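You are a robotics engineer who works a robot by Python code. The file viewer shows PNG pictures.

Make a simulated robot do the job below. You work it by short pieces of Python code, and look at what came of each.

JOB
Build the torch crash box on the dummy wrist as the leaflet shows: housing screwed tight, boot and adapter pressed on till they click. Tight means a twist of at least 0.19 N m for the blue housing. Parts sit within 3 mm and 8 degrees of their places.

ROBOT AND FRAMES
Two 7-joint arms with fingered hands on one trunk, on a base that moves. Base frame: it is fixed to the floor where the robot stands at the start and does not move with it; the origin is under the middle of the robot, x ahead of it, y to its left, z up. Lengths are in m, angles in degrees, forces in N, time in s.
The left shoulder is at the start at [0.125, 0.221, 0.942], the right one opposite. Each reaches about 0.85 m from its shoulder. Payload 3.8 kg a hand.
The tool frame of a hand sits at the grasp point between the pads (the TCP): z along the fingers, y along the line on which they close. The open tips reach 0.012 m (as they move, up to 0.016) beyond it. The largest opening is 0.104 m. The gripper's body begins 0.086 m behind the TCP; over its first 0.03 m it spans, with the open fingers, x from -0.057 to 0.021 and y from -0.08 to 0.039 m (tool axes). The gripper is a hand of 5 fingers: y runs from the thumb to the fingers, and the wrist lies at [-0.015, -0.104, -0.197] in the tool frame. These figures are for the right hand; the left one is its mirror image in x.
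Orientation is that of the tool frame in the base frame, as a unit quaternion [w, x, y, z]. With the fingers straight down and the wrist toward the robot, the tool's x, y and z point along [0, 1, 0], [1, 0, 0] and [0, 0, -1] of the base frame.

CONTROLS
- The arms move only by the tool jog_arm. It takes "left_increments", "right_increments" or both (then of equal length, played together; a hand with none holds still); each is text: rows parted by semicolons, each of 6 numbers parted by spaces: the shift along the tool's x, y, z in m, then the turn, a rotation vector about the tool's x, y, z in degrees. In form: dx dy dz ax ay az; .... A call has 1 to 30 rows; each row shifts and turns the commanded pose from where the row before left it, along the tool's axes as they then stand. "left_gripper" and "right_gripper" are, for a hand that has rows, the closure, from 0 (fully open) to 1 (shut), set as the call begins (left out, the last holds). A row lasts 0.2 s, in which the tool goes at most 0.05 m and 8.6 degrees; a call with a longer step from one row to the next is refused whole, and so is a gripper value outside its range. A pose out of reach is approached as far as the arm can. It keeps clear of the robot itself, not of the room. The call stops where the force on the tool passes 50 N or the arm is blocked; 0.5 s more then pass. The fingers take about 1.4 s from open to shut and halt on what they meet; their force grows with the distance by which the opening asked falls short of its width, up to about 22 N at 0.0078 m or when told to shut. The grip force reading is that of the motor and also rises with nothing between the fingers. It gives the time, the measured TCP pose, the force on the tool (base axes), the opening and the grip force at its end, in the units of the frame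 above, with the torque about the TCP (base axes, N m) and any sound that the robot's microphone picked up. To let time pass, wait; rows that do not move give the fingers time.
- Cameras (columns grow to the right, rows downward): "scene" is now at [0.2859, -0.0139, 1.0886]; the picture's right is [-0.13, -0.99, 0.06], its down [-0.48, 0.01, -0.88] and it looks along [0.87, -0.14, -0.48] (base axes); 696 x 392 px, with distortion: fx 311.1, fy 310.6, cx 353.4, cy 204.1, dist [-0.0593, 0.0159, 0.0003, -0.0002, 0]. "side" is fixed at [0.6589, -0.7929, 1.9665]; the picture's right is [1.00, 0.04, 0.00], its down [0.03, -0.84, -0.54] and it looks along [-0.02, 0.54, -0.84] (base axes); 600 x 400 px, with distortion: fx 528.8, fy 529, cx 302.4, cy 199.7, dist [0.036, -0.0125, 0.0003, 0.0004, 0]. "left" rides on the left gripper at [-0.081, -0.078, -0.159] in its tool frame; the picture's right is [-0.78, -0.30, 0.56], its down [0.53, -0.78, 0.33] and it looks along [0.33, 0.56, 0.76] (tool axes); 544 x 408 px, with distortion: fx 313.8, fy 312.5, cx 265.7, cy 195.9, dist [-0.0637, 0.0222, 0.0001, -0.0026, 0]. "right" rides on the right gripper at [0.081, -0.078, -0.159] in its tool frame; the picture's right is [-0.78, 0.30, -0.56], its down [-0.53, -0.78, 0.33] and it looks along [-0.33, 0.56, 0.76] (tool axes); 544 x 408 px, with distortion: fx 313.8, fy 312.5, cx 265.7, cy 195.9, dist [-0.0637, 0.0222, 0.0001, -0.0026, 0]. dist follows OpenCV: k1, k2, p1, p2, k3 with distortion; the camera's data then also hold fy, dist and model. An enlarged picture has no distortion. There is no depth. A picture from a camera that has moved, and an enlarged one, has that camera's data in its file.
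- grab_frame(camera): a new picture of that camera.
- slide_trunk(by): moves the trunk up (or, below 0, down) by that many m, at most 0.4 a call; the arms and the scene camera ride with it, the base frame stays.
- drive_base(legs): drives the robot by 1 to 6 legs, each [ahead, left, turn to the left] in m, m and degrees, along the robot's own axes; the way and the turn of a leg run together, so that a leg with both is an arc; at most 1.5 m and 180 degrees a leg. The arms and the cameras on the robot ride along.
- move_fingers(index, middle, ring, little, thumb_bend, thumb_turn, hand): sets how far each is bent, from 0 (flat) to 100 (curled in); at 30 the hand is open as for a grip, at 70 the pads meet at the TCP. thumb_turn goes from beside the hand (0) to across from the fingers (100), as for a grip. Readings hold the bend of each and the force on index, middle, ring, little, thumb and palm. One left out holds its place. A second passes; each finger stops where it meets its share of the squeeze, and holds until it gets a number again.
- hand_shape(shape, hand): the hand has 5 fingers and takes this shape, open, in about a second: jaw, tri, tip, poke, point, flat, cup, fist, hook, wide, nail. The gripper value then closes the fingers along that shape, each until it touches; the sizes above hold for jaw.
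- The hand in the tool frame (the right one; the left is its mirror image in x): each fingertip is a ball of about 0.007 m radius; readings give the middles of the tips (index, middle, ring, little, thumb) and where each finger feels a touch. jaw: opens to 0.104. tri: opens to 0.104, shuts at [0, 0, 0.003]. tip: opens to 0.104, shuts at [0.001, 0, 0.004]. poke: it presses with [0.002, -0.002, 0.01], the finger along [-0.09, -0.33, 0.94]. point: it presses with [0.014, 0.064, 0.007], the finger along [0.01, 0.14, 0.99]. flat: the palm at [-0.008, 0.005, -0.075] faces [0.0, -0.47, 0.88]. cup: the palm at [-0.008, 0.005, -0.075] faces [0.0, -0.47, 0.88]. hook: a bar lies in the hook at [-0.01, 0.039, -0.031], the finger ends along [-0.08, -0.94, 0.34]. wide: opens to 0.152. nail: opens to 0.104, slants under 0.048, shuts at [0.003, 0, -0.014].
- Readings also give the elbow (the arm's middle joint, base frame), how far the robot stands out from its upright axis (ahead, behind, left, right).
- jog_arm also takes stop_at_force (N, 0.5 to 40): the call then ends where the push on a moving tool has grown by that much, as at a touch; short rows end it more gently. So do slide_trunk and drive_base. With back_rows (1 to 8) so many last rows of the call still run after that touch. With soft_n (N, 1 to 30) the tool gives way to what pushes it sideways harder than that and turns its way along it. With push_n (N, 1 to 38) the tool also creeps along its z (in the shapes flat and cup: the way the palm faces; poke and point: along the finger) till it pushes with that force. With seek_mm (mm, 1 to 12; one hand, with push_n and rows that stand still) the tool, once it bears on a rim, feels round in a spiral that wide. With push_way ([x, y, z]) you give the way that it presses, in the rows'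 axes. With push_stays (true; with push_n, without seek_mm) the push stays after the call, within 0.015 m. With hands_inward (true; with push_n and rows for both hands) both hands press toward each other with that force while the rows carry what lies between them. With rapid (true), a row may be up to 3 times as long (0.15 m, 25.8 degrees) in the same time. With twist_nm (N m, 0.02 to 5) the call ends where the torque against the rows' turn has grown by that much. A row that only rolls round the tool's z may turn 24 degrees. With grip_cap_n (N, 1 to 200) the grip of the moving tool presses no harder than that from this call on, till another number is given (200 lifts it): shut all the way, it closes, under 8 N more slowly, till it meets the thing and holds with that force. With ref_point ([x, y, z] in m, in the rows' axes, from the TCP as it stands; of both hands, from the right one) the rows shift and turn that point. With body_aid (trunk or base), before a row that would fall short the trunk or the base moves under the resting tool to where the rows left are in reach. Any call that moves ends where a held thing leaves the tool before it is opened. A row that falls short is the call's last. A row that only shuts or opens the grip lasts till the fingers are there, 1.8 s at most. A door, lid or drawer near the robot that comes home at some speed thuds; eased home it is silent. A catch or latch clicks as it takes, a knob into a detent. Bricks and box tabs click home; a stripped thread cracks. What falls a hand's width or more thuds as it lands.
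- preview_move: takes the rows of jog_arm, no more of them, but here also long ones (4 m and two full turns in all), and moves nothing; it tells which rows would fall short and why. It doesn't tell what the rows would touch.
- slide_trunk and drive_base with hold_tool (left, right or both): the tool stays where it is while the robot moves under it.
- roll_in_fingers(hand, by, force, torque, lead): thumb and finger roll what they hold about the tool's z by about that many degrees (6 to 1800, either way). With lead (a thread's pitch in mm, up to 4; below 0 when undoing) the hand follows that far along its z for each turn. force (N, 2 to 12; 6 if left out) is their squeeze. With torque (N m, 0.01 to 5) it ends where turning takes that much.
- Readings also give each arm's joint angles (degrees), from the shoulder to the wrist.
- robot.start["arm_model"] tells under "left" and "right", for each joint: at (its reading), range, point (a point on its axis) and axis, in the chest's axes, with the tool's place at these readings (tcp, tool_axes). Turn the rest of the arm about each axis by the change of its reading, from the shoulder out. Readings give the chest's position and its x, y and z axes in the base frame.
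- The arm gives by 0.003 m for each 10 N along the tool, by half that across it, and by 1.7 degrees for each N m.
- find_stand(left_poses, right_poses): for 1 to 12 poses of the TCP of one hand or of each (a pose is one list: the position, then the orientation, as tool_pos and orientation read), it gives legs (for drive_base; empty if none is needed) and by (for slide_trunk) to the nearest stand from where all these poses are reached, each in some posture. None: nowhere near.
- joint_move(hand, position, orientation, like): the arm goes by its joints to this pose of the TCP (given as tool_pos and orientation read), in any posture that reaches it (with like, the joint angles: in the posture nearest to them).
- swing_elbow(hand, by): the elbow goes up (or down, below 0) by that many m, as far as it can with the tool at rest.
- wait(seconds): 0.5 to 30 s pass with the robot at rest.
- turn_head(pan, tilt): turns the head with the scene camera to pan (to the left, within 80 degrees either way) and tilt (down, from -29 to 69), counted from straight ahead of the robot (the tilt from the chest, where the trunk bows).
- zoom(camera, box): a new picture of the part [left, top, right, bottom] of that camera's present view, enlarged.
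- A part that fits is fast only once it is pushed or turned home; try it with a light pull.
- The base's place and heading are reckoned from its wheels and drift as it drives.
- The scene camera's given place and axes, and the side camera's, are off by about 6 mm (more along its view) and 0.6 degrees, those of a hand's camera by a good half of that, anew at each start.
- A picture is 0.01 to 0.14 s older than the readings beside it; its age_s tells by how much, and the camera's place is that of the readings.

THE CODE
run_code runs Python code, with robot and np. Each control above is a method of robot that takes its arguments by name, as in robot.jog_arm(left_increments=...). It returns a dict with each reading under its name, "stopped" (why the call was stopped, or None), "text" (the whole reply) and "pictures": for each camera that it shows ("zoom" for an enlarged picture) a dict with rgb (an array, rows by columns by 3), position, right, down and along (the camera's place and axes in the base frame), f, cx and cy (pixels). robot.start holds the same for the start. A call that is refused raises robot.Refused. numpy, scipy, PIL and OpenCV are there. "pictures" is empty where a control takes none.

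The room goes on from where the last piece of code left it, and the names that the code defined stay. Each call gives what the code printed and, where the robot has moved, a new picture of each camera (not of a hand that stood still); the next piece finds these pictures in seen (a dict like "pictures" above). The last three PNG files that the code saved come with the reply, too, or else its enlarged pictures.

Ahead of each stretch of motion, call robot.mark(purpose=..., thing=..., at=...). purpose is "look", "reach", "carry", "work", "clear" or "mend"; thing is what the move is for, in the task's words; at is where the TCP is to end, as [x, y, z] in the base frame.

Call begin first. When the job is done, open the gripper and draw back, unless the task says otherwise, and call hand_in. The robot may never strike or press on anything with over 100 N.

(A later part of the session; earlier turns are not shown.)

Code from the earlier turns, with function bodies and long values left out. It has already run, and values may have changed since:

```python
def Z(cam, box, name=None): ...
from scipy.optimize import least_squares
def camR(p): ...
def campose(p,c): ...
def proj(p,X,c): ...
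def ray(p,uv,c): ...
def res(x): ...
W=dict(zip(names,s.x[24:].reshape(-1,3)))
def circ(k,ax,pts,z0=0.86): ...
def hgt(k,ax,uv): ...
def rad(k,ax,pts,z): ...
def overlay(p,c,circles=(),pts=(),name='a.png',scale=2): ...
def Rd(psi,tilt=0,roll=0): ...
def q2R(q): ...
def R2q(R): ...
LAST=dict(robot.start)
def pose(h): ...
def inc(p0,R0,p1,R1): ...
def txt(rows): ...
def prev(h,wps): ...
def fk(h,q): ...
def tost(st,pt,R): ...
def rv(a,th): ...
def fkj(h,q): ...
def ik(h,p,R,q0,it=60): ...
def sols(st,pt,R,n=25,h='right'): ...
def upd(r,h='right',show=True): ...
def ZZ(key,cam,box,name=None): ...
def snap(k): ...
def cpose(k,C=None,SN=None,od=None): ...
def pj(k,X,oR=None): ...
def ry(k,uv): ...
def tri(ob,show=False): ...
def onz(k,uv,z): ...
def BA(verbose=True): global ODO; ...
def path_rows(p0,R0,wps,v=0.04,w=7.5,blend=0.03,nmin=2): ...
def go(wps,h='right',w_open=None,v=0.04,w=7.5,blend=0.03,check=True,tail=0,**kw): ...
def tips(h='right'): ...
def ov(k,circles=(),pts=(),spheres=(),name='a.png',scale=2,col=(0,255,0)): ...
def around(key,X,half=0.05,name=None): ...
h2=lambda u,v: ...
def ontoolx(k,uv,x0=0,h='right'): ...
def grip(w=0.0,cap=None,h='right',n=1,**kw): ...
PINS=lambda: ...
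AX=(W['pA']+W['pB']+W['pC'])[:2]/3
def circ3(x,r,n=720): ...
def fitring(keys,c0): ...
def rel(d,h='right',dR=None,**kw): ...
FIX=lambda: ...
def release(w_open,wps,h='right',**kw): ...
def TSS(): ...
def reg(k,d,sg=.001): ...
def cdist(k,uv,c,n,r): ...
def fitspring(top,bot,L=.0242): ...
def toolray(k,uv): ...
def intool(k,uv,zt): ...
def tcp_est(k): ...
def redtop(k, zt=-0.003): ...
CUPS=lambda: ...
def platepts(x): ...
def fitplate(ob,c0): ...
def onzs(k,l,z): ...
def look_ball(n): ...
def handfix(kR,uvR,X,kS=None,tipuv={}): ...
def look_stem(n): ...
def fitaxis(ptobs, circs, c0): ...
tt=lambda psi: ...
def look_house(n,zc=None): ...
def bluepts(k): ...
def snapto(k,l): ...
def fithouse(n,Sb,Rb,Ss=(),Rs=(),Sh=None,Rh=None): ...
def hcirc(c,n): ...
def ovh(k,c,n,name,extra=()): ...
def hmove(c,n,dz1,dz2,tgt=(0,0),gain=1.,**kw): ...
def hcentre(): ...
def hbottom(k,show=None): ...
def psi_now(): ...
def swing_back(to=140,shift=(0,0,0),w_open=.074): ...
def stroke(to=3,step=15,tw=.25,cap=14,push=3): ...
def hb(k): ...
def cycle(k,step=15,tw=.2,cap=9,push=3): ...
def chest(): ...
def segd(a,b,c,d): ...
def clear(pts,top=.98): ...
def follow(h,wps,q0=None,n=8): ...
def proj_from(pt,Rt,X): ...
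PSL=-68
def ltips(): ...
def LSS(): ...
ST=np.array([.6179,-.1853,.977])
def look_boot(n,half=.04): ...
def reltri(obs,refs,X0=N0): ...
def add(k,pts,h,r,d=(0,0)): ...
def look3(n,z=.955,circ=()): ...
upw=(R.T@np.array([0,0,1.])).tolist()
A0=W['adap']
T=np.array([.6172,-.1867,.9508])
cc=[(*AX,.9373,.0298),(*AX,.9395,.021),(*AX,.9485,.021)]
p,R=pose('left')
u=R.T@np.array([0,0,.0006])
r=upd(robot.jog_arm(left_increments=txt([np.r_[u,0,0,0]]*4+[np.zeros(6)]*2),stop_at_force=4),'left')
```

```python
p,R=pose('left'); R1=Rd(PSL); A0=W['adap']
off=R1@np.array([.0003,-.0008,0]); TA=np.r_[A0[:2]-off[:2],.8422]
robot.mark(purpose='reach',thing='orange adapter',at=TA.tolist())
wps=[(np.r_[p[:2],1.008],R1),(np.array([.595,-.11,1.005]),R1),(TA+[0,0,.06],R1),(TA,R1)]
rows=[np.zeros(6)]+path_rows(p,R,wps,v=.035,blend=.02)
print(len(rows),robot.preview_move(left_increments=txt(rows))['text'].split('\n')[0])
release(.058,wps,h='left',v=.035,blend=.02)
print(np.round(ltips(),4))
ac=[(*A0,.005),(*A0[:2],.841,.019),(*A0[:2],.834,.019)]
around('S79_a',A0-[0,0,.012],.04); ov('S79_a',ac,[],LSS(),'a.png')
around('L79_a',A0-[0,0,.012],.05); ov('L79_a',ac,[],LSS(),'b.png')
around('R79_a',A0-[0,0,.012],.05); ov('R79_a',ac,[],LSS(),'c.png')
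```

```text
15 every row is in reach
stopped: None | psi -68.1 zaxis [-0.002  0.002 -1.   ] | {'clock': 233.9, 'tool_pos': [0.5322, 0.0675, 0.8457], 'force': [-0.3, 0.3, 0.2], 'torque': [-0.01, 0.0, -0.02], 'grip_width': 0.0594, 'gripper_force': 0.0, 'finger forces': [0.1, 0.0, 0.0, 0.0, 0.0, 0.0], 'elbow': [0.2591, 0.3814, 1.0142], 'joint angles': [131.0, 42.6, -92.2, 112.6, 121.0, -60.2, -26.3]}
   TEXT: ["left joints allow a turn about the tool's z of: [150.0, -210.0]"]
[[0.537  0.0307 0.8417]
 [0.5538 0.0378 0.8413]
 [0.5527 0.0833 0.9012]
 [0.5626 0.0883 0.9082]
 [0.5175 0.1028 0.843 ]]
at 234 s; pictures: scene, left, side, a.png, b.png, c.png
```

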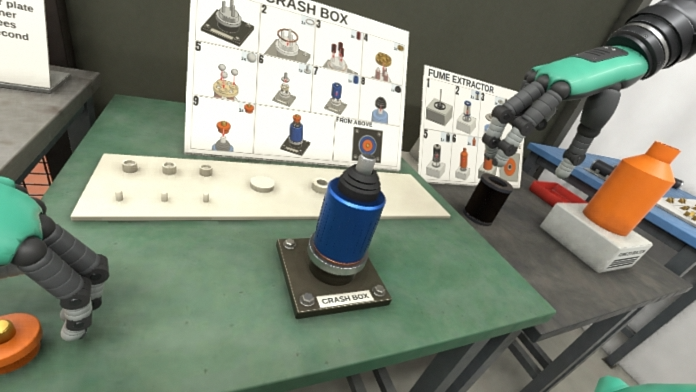

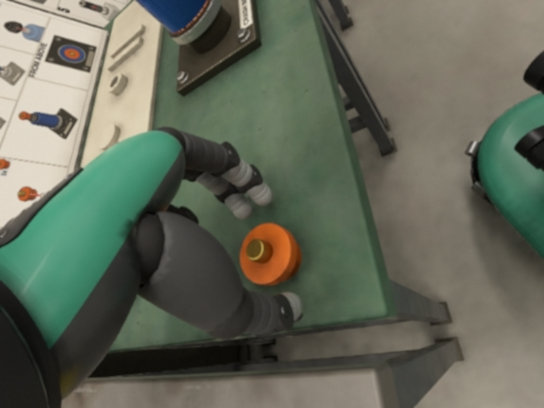

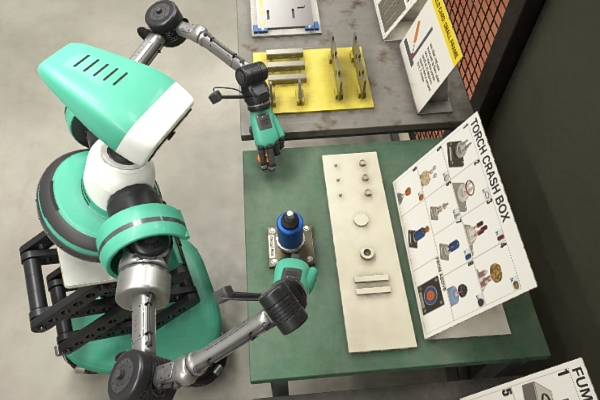

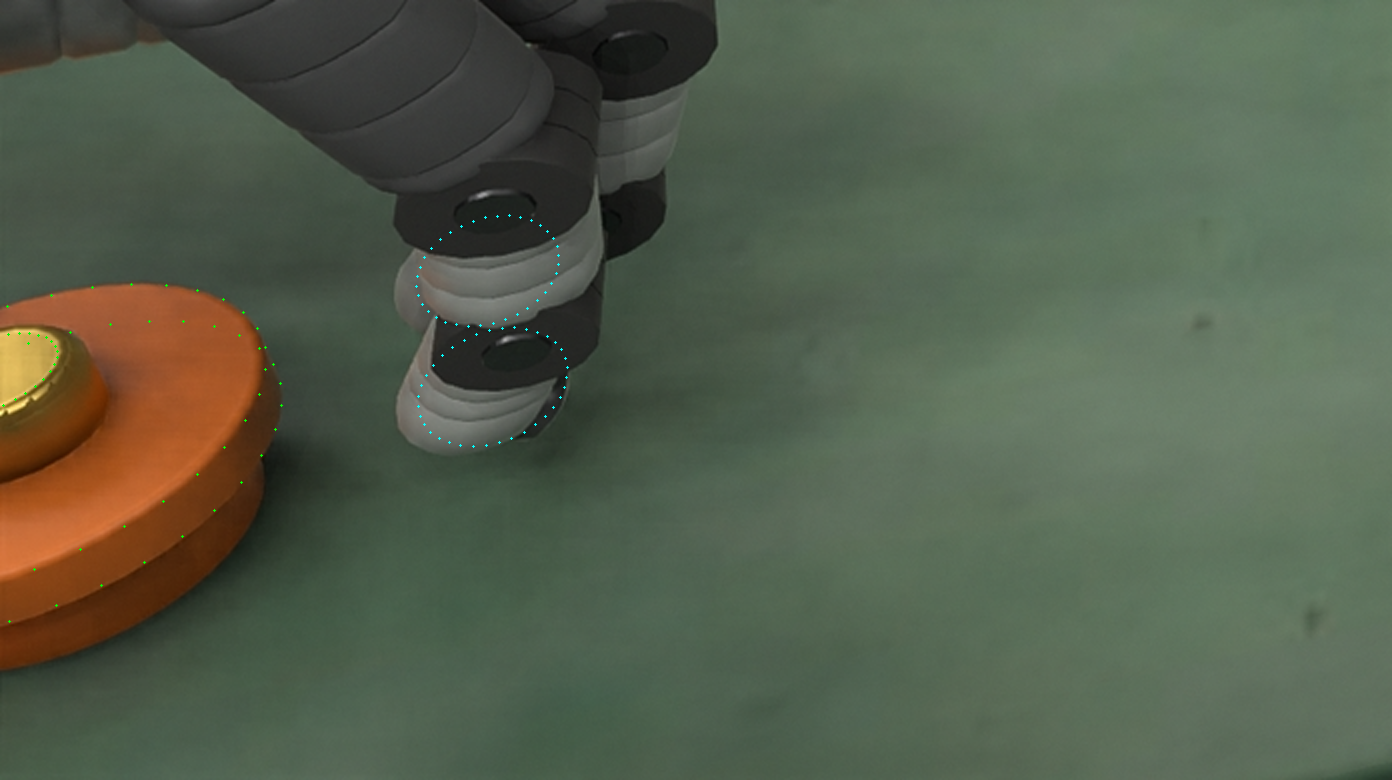

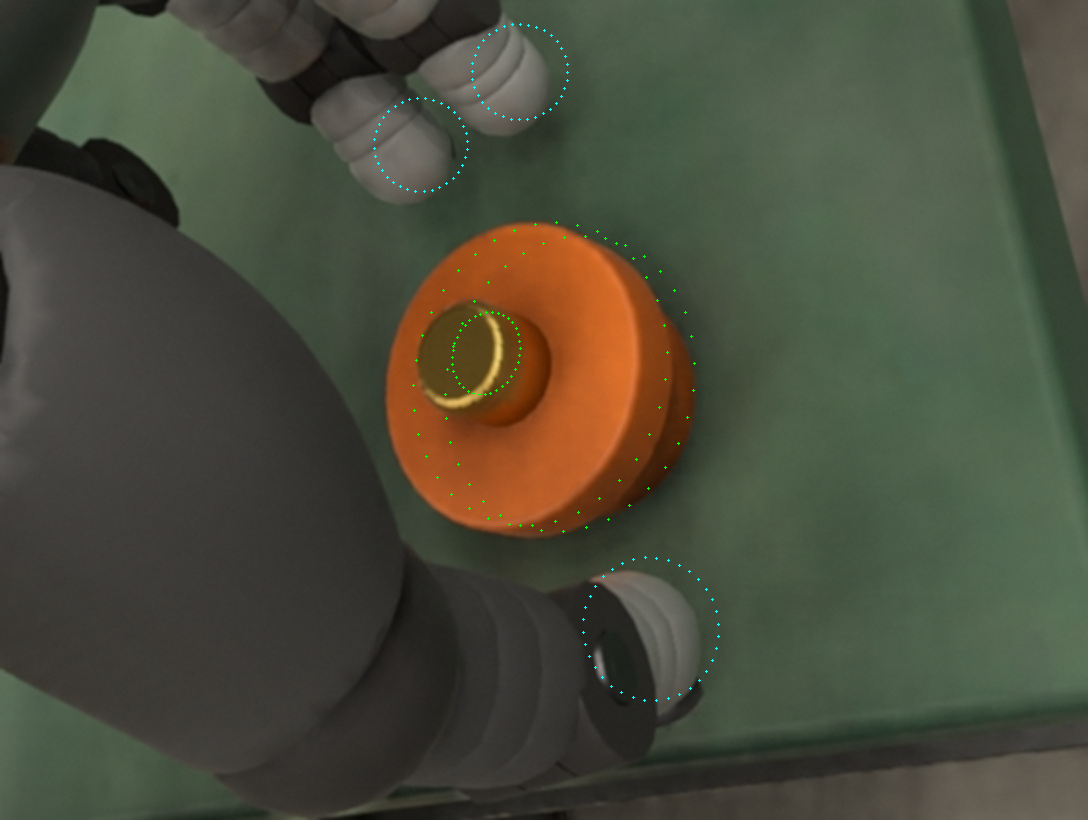

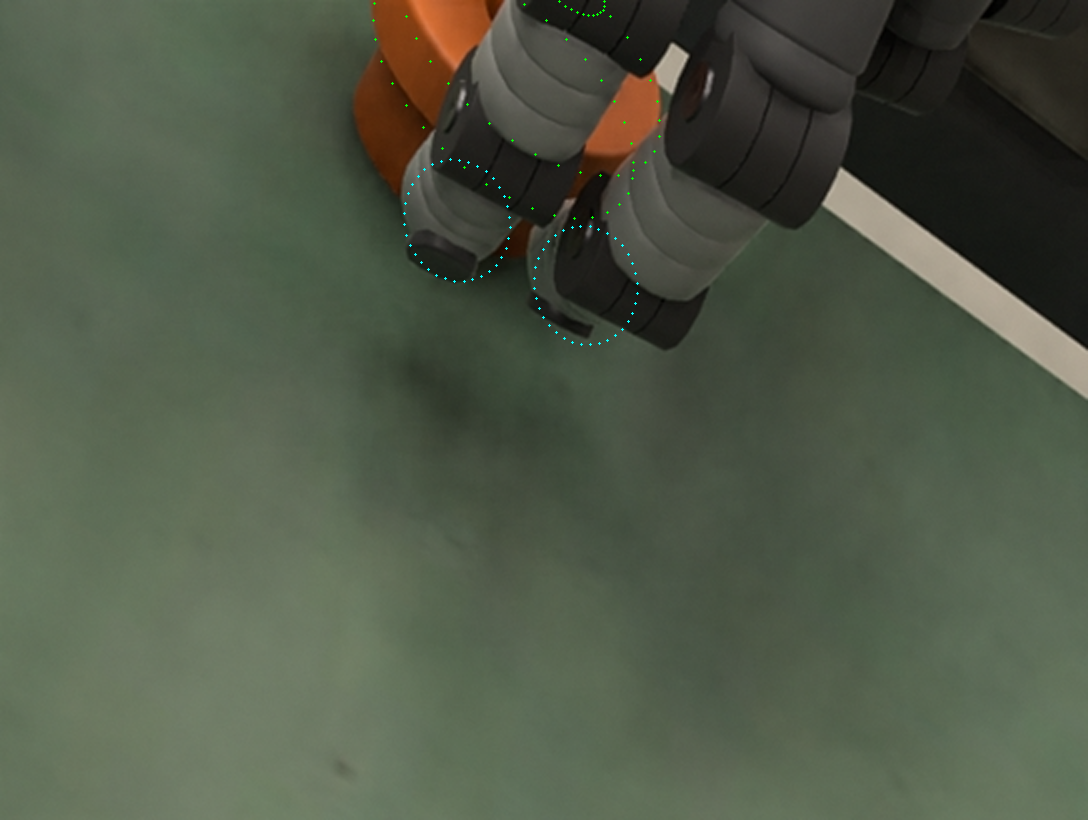

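```python
t=ltips(); p,R=pose('left')
def f(d):
    r=[]
    r+=list(((pj('S79_a',t[0]+d)-pj('S79_a',t[0]))*2-[-20,6])/6)
    r+=list(((pj('R79_a',t[0]+d)-pj('R79_a',t[0]))*2-[-3,-4])/6)
    r+=list(((pj('L79_a',A0-d)-pj('L79_a',A0))*2-[-9,-12])/5)
    return np.r_[r,d/.0012]
s=least_squares(f,np.zeros(3),x_scale=.001); d=s.x; print(np.round(d*1000,1),np.round(s.fun,1))
pt=p+d; print('true tcp',pt,'needed',np.round((TA-pt)*1000,1))
```

```text
[-0.6  1.4 -0.5] [ 0.6  0.3  0.  -0.3  0.5  0.1 -0.5  1.2 -0.4]
true tcp [0.53159248 0.06888395 0.84516615] needed [ 3.1  1.8 -3. ]
at 234 s; pictures: none, as the robot has not moved
```

```python
rel([[.0031,.0018,-.0034]],h='left',v=.004)
grip(0.0,cap=15,h='left',n=2)
print(LAST['left_fingertips'],LAST.get('left_touch'),np.round(ltips(),4))
around('S80_a',A0-[0,0,.012],.04); ov('S80_a',ac,[],LSS(),'a.png')
around('L80_a',A0-[0,0,.012],.04); ov('L80_a',ac,[],LSS(),'b.png')
around('R80_a',A0-[0,0,.012],.05); ov('R80_a',ac,[],LSS(),'c.png')
```

```text
stopped: None | psi -68.1 zaxis [-0.002  0.002 -1.   ] | {'clock': 235.0, 'tool_pos': [0.5365, 0.0713, 0.8399], 'force': [-0.4, -0.7, -0.8], 'torque': [0.0, -0.01, 0.0], 'grip_width': 0.0594, 'gripper_force': 0.0, 'finger forces': [0.0, 0.0, 0.1, 0.1, 0.0, 0.0], 'elbow': [0.2581, 0.3816, 1.0113], 'joint angles': [130.3, 42.5, -92.3, 112.1, 120.6, -60.0, -27.0]}
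   TEXT: ["left joints allow a turn about the tool's z of: [150.0, -210.0]"]
   err mm [ 1.2  2.  -2.4] deg [0. 0. 0.]
stopped: None | psi -68.1 zaxis [-0.002  0.002 -1.   ] | {'clock': 237.1, 'tool_pos': [0.5366, 0.0712, 0.8397], 'force': [-1.1, -0.3, 0.8], 'torque': [-0.01, -0.01, -0.04], 'grip_width': 0.029, 'gripper_force': 13.0, 'finger forces': [5.3, 5.6, 0.0, 0.0, 10.5, 0.1], 'elbow': [0.2581, 0.3816, 1.0113], 'joint angles': [130.3, 42.5, -92.4, 112.1, 120.5, -60.0, -26.9]}
   TEXT: ["left joints allow a turn about the tool's z of: [150.0, -210.0]"]
[[-0.0085, 0.0202, 0.0041], [0.0086, 0.0199, 0.0037], [0.0237, -0.007, -0.0621], [0.0356, -0.0076, -0.0689], [-0.0001, -0.0254, 0.002]] [[-0.0068, 0.0157, 0.0044], [0.0062, 0.0158, 0.0038], None, None, [-0.0014, -0.0196, 0.0028]] [[0.5362 0.0493 0.8356]
 [0.552  0.0559 0.8359]
 [0.5561 0.0864 0.9018]
 [0.567  0.0914 0.9086]
 [0.527  0.0947 0.8378]]
at 237 s; pictures: scene, left, side, a.png, b.png, c.png
```

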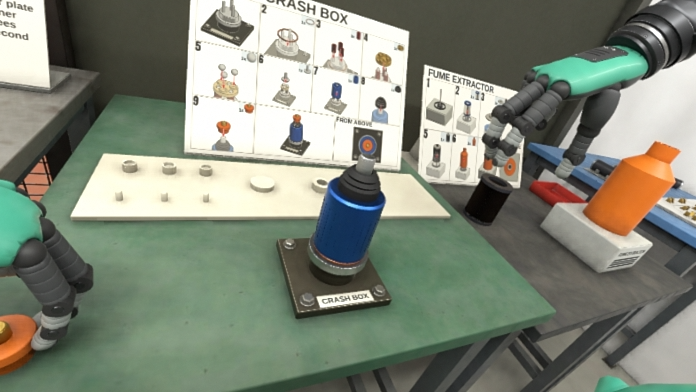

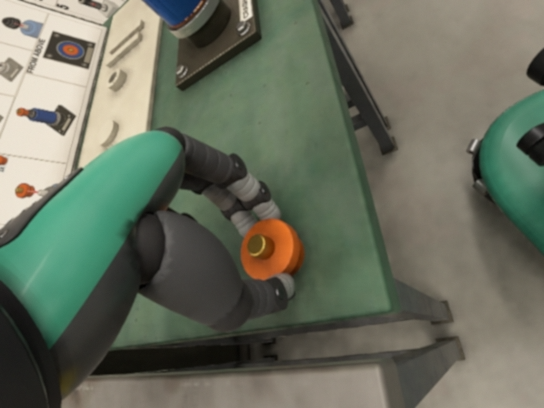

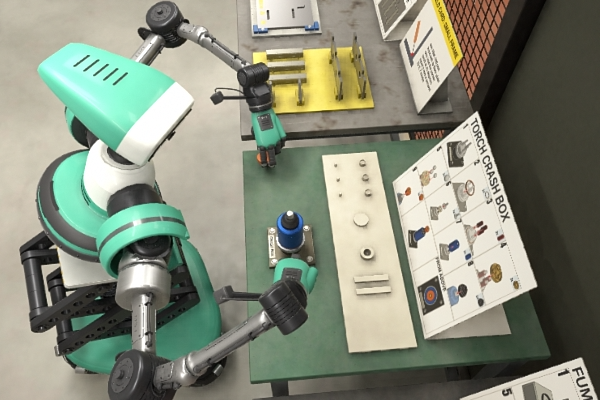

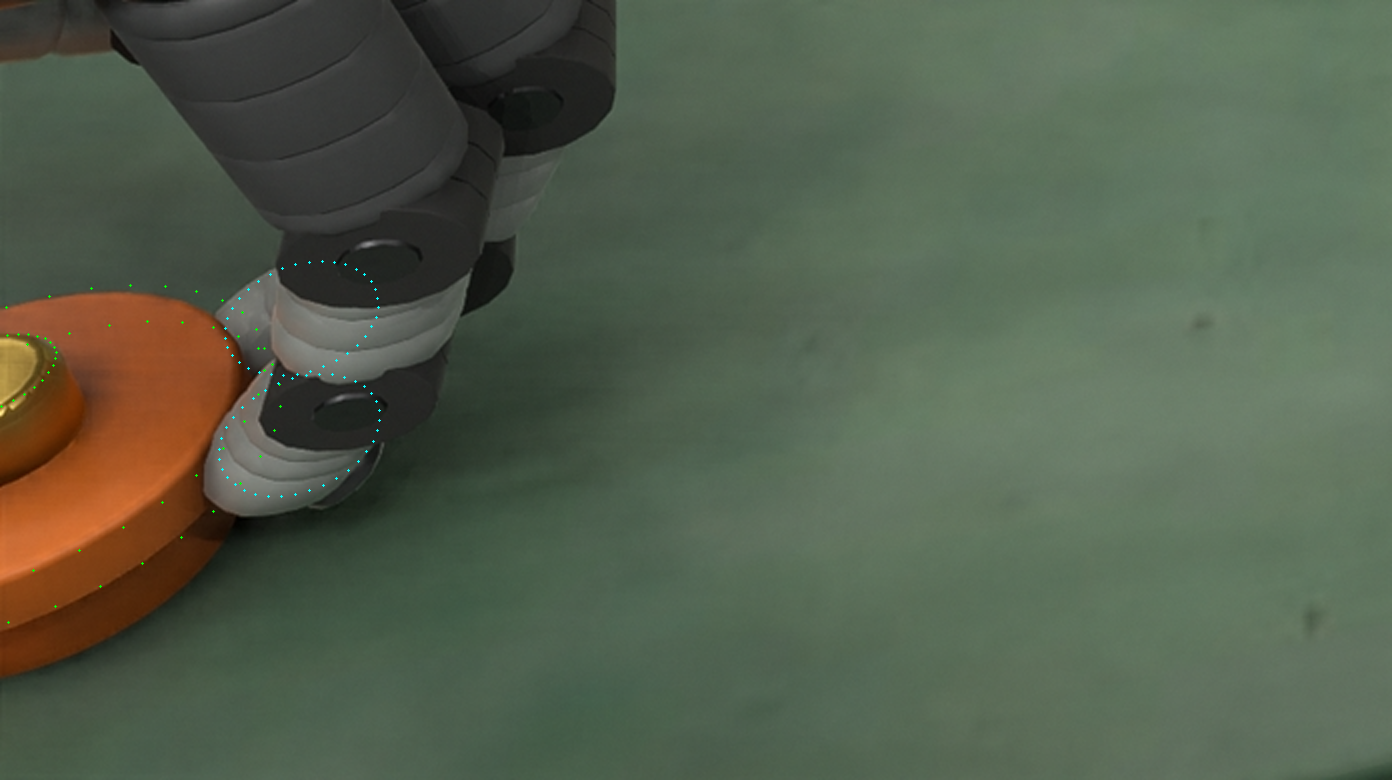

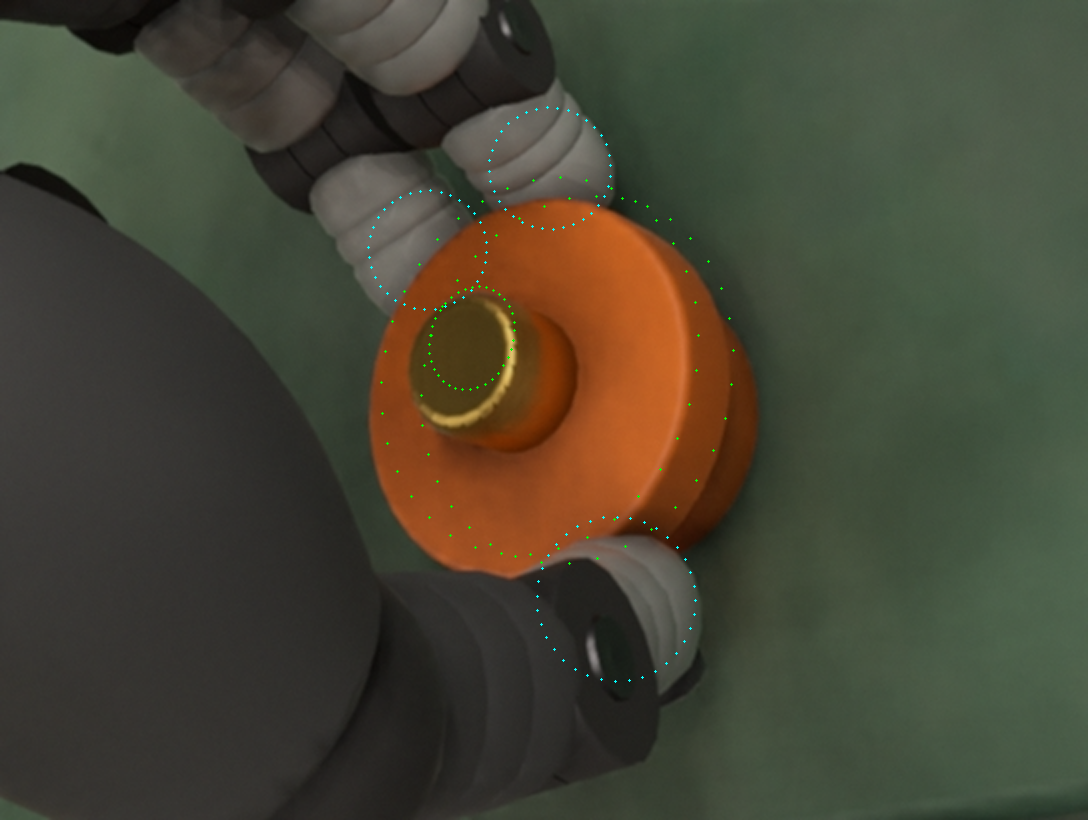

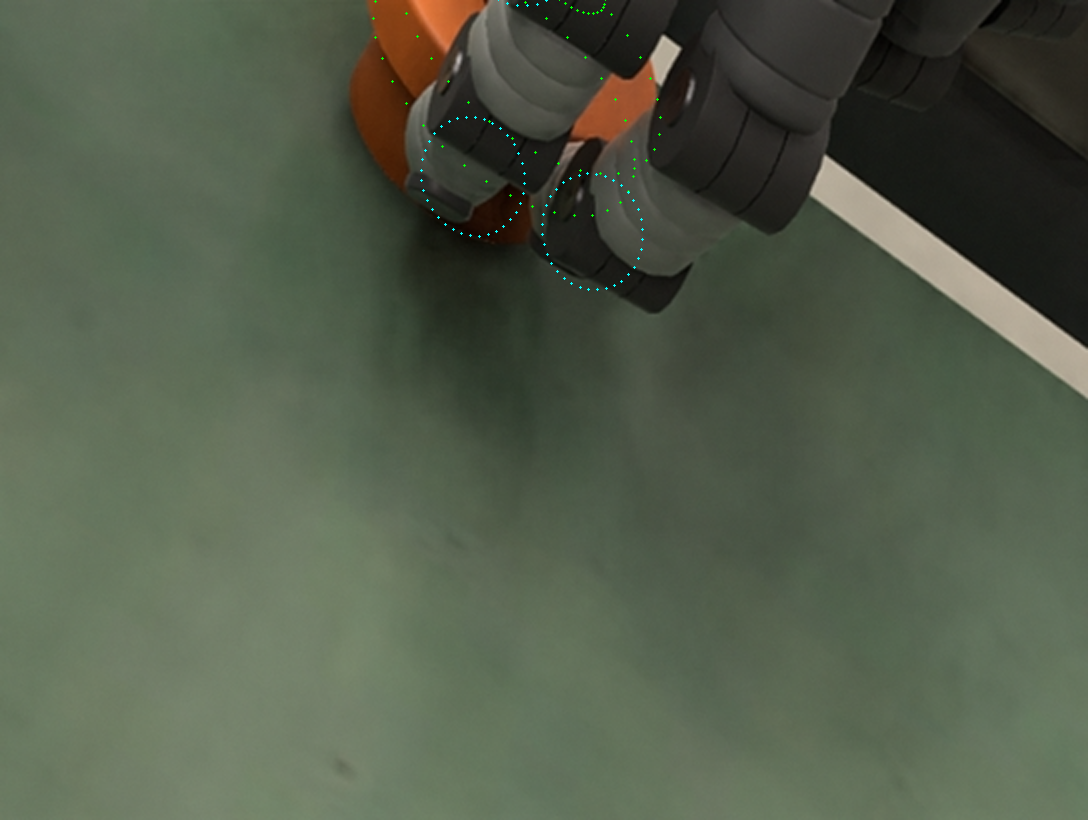

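```python
cs2=[(*ST,.0066),(*AX,.9623,.0125),(*AX,.9485,.021),(*AX,.9373,.0298)]
around('S80_b',[*AX,.962],.028); ov('S80_b',cs2,[ST],[],'a.png')
around('R80_b',[*AX,.962],.035); ov('R80_b',cs2,[ST],[],'b.png')
print(pj('S80_b',ST)*2+.5,pj('R80_b',ST)*2+.5)
```

```text
[755.39414886 177.58285538] [622.24276638 326.52884453]
at 237 s; pictures: a.png, b.png
```

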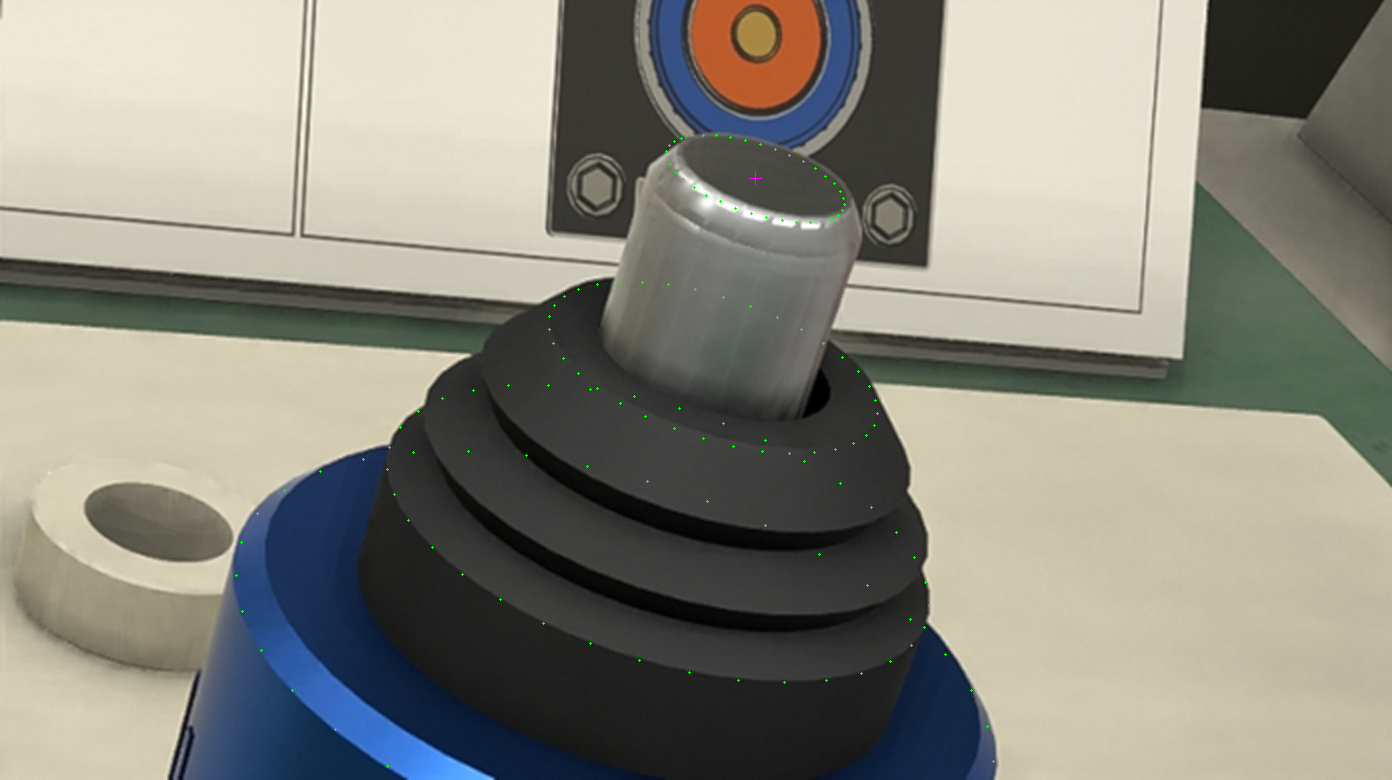

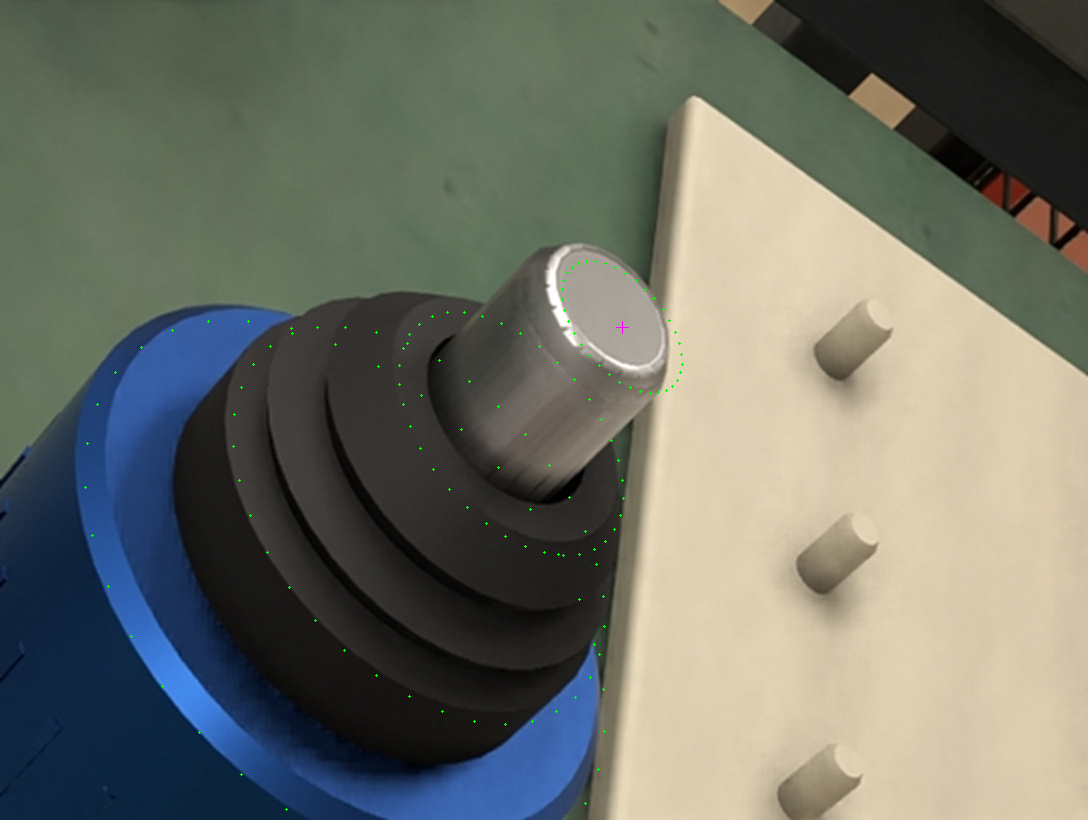

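```python
ST=np.array([.6170,-.1855,.977])
p,R=pose('left'); R1=Rd(PSL); off=R1@np.array([0,-.002,0])
T=np.r_[ST[:2]-off[:2],1.005]
robot.mark(purpose='carry',thing='orange adapter',at=[float(T[0]),float(T[1]),.985])
go([(p+[0,0,.04],R1),(np.array([.585,-.09,1.022]),R1),(np.r_[T[:2],1.022],R1),(T,R1)],h='left',v=.035,blend=.04)
print(LAST['left_fingertips'],LAST.get('left_touch'))
AT=np.array([0,-.002,.0205])
def look_ad(n,half=.035,cb=None):
    p,R=pose('left'); c=(lambda h:p+R@(AT-[0,0,h])) if cb is None else (lambda h:cb+[0,0,h])
    cc=[(*c(0),.015),(*c(.014),.019),(*c(.021),.019),(*c(.0315),.005),(*AX,.9485,.021),(*AX,.9373,.0298)]
    X=np.r_[AX,(p[2]+.955)/2]
    for k,nm,m in((f'S{n}_a','a.png',1.1),(f'R{n}_a','b.png',1.3),(f'L{n}_a','c.png',1.2)):
        around(k,X,half*m); ov(k,cc,[],[],nm)
look_ad(81)
```

```text
stopped: None | psi -67.4 zaxis [ 0.002  0.    -1.   ] | {'clock': 240.3, 'tool_pos': [0.6169, -0.1865, 1.0057], 'force': [1.0, 0.0, 0.2], 'torque': [0.0, 0.03, 0.02], 'grip_width': 0.0294, 'gripper_force': 14.6, 'finger forces': [6.7, 6.5, 0.0, 0.0, 13.3, 0.0], 'elbow': [0.3766, 0.1457, 1.1013], 'joint angles': [147.7, -12.1, -83.7, 58.2, 129.7, -69.7, -16.7]}
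   TEXT: ["left joints allow a turn about the tool's z of: [20.0, -40.0]"]
   err mm [-0.8  0.9  0.7] deg [ 0.02 -0.11  0.6 ]
[[-0.0085, 0.0202, 0.0041], [0.0103, 0.0193, 0.0043], [0.0247, -0.005, -0.0652], [0.0372, -0.0067, -0.07], [-0.0007, -0.0249, 0.0038]] [[-0.0073, 0.0159, 0.0044], [0.0066, 0.0161, 0.0039], None, None, [-0.0015, -0.0192, 0.0021]]
at 240 s; pictures: scene, left, side, a.png, b.png, c.png
```

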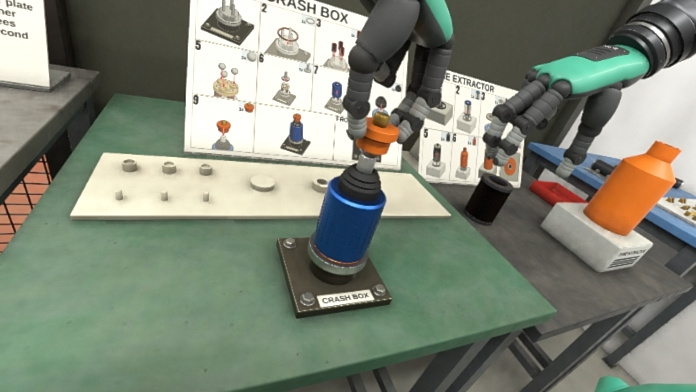

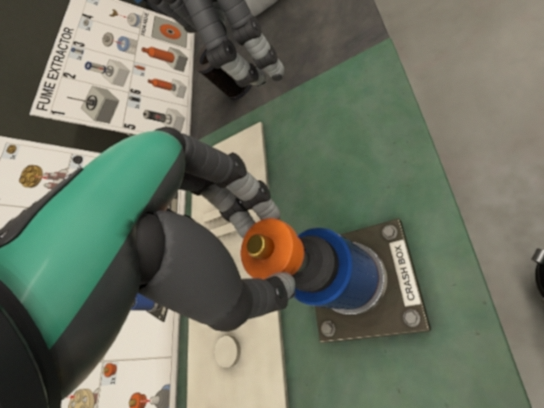

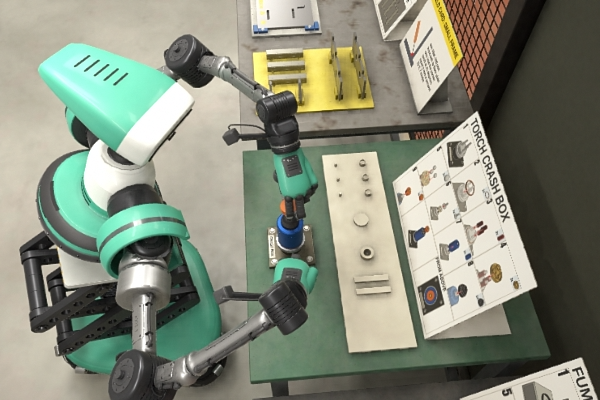

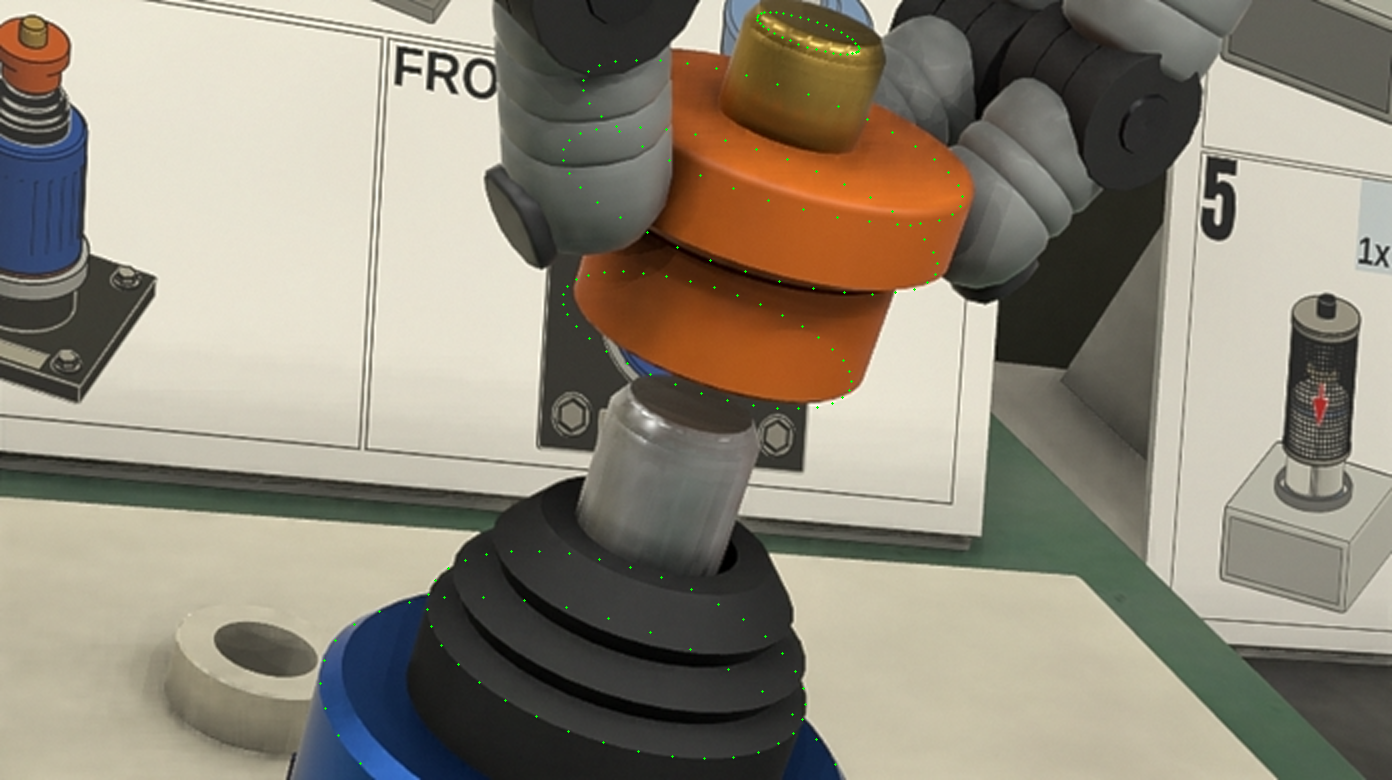

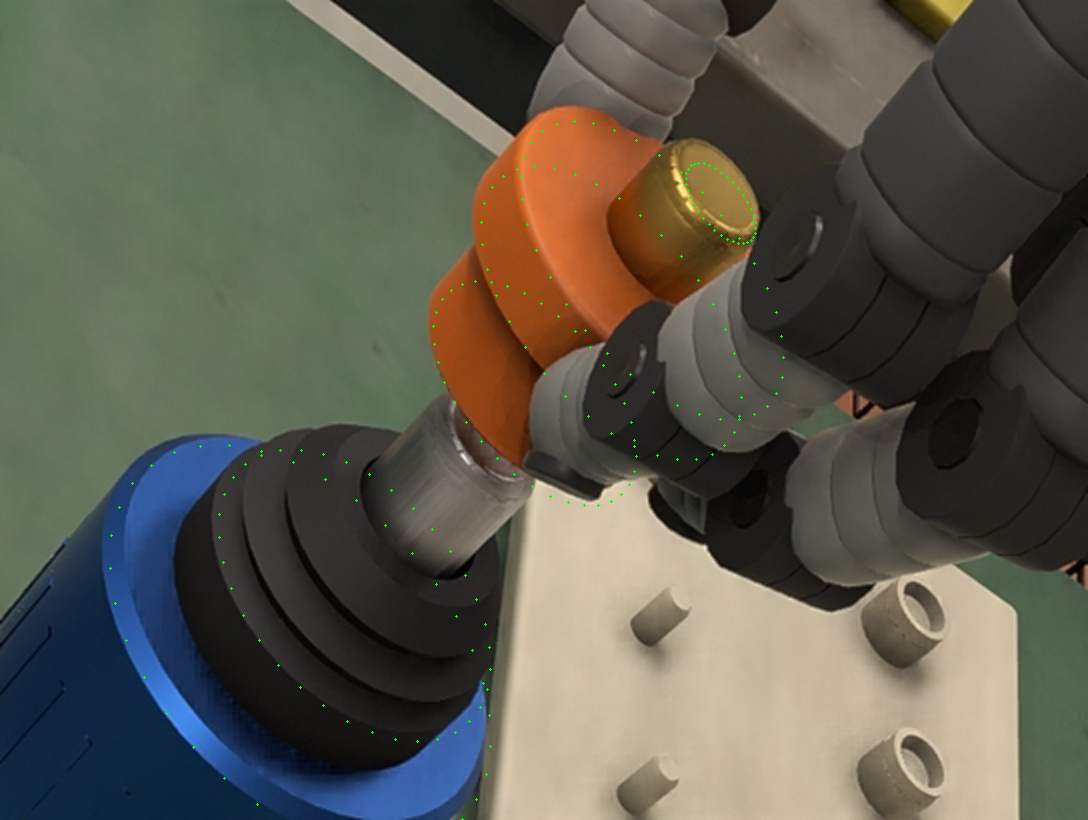

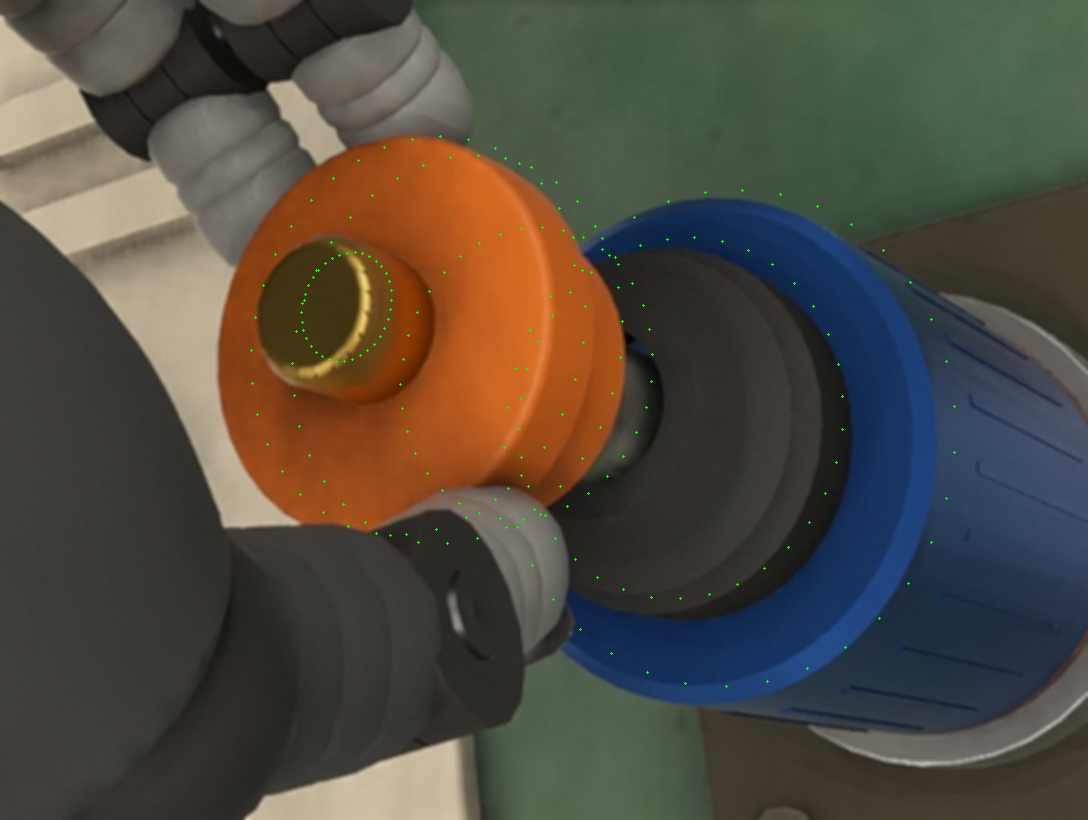

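```python
cs=[]
add('S81_a',[(577,300),(610,338),(680,377),(750,398),(810,402),(850,392)],0,.015)
add('S81_a',[(700,253),(780,277),(860,289),(920,286)],.014,.019)
add('S81_a',[(690,160),(780,192),(860,209),(930,214),(972,190),(940,140)],.021,.019)
dR_=(6,8)
add('R81_a',[(429,320),(437,370),(470,425),(505,457)],0,.015,dR_)
add('R81_a',[(473,215),(480,270),(510,325),(538,362)],.014,.019,dR_)
add('R81_a',[(560,107),(520,150),(525,215),(560,280),(600,328),(620,125)],.021,.019,dR_)
c,n=fitaxis([('S81_a',np.array(h2(820,24)),.0315),('R81_a',np.array(h2(716+6,190+8)),.0315)],cs,np.r_[ST[:2],.986])
print((c-ST)*1000)
around('S81_b',[*AX,.985],.025); ov('S81_b',[(*c,.015),(*ST,.0066),(*c[:2],.977,.0066)],[],[],'a.png')
around('R81_b',[*AX,.98],.03); ov('R81_b',[(*c,.015),(*ST[:2],.968,.008),(*AX,.9623,.0125)],[],[],'b.png')
```

```text
c [ 0.6158 -0.1858  0.9862] lean [-0.6  1. ] res [-0.5  0.7  0.3 -1.  -0.1  0.7 -0.1 -0.4  0.4  1.4 -2.5 -1.7 -1.1 -1.1
  0.8  1.7  2.1  1.2  1.7 -1.4  0.5 -0.9 -0.9  0.4 -1.  -3.  -2.  -1.9
 -1.6  1.6  0.6  1.6  2.1  0.4]
[-1.16926756 -0.31935356  9.22810197]
at 240 s; pictures: a.png, b.png
```

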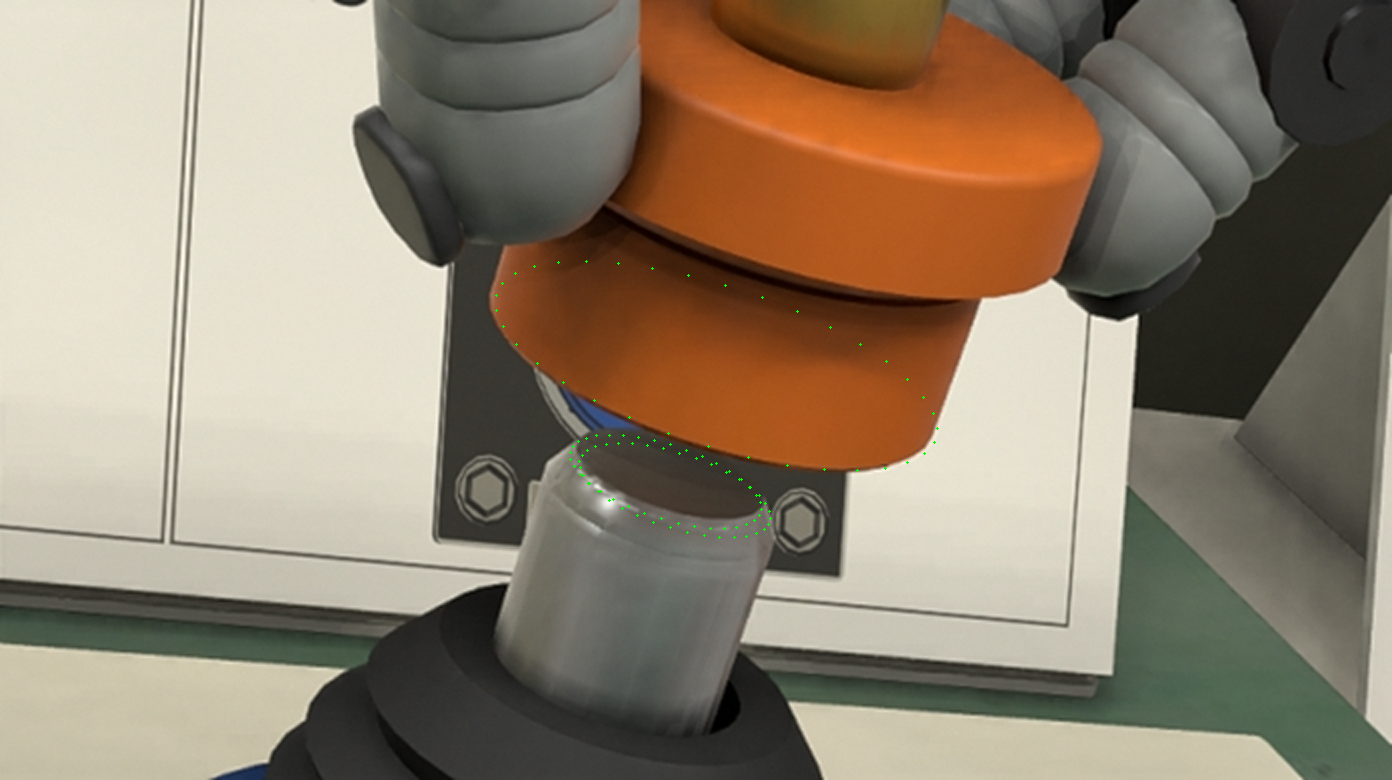

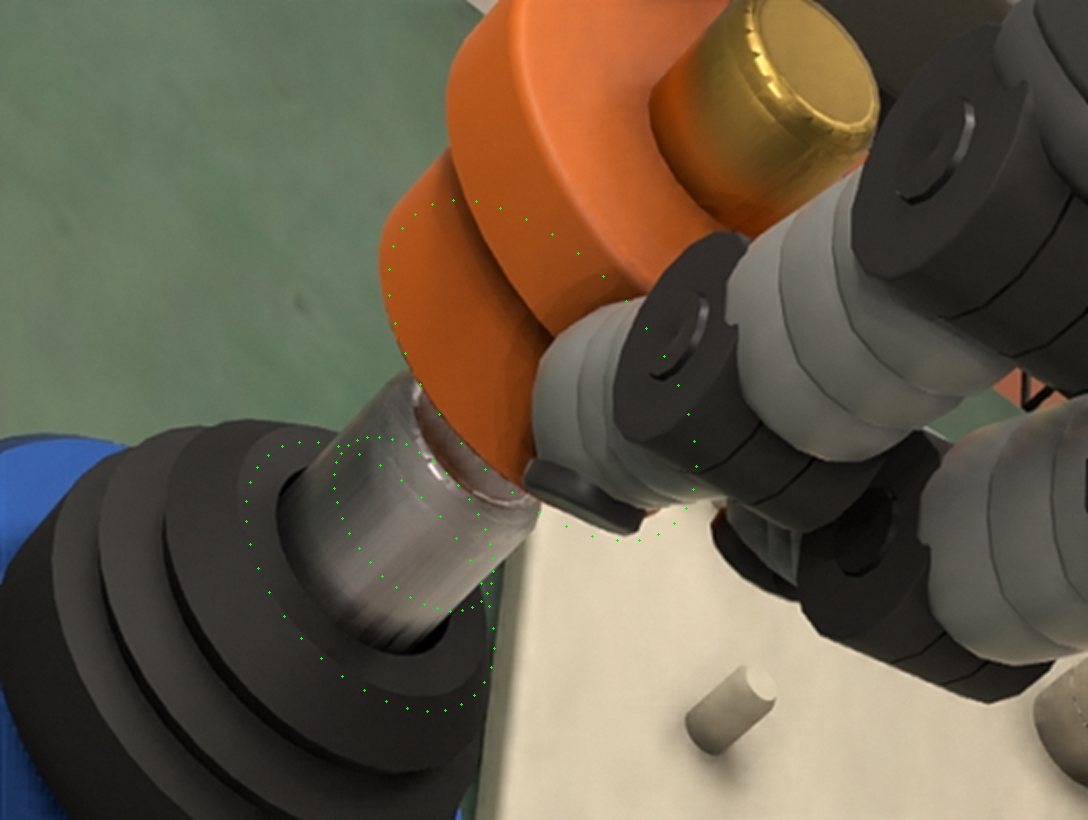

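```python
pa0=pose('left')[0].copy()
rel([[.0009,.0003,-.004],[.0009,.0003,-.023]],h='left',v=.003,blend=.002,stop_at_force=4)
print((pose('left')[0]-pa0)*1000,LAST.get('left_touch'))
AT=np.array([0,-.002,.0197])
look_ad(82,.03)
```

```text
stopped: stopped in row 9 (left hand): the force on the tool changed by as much as was asked; the commanded pose now lies on the row's line, as far along as the tool got | psi -67.4 zaxis [ 0.002  0.    -1.   ] | {'clock': 242.5, 'tool_pos': [0.6195, -0.1875, 0.9906], 'force': [0.5, 0.3, 1.0], 'torque': [0.0, -0.03, 0.01], 'grip_width': 0.0291, 'gripper_force': 14.9, 'finger forces': [7.4, 7.5, 0.1, 0.0, 13.4, 0.0], 'elbow': [0.381, 0.1474, 1.0982], 'joint angles': [146.2, -11.7, -84.2, 60.1, 128.4, -68.2, -16.2]}
   TEXT: ["left joints allow a turn about the tool's z of: [20.0, -40.0]", "stopped in row 9 (left hand): the force on the tool changed by as much as was asked; the commanded pose now lies on the row's line, as far along as the tool got"]
   err mm [ 1.7 -1.3  7.9] deg [0. 0. 0.]
[  2.6  -1.  -15.1] [[-0.0072, 0.0159, 0.0031], [0.0055, 0.0159, 0.0038], None, None, [-0.0013, -0.0205, 0.0034]]
at 242 s; pictures: scene, left, side, a.png, b.png, c.png
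```

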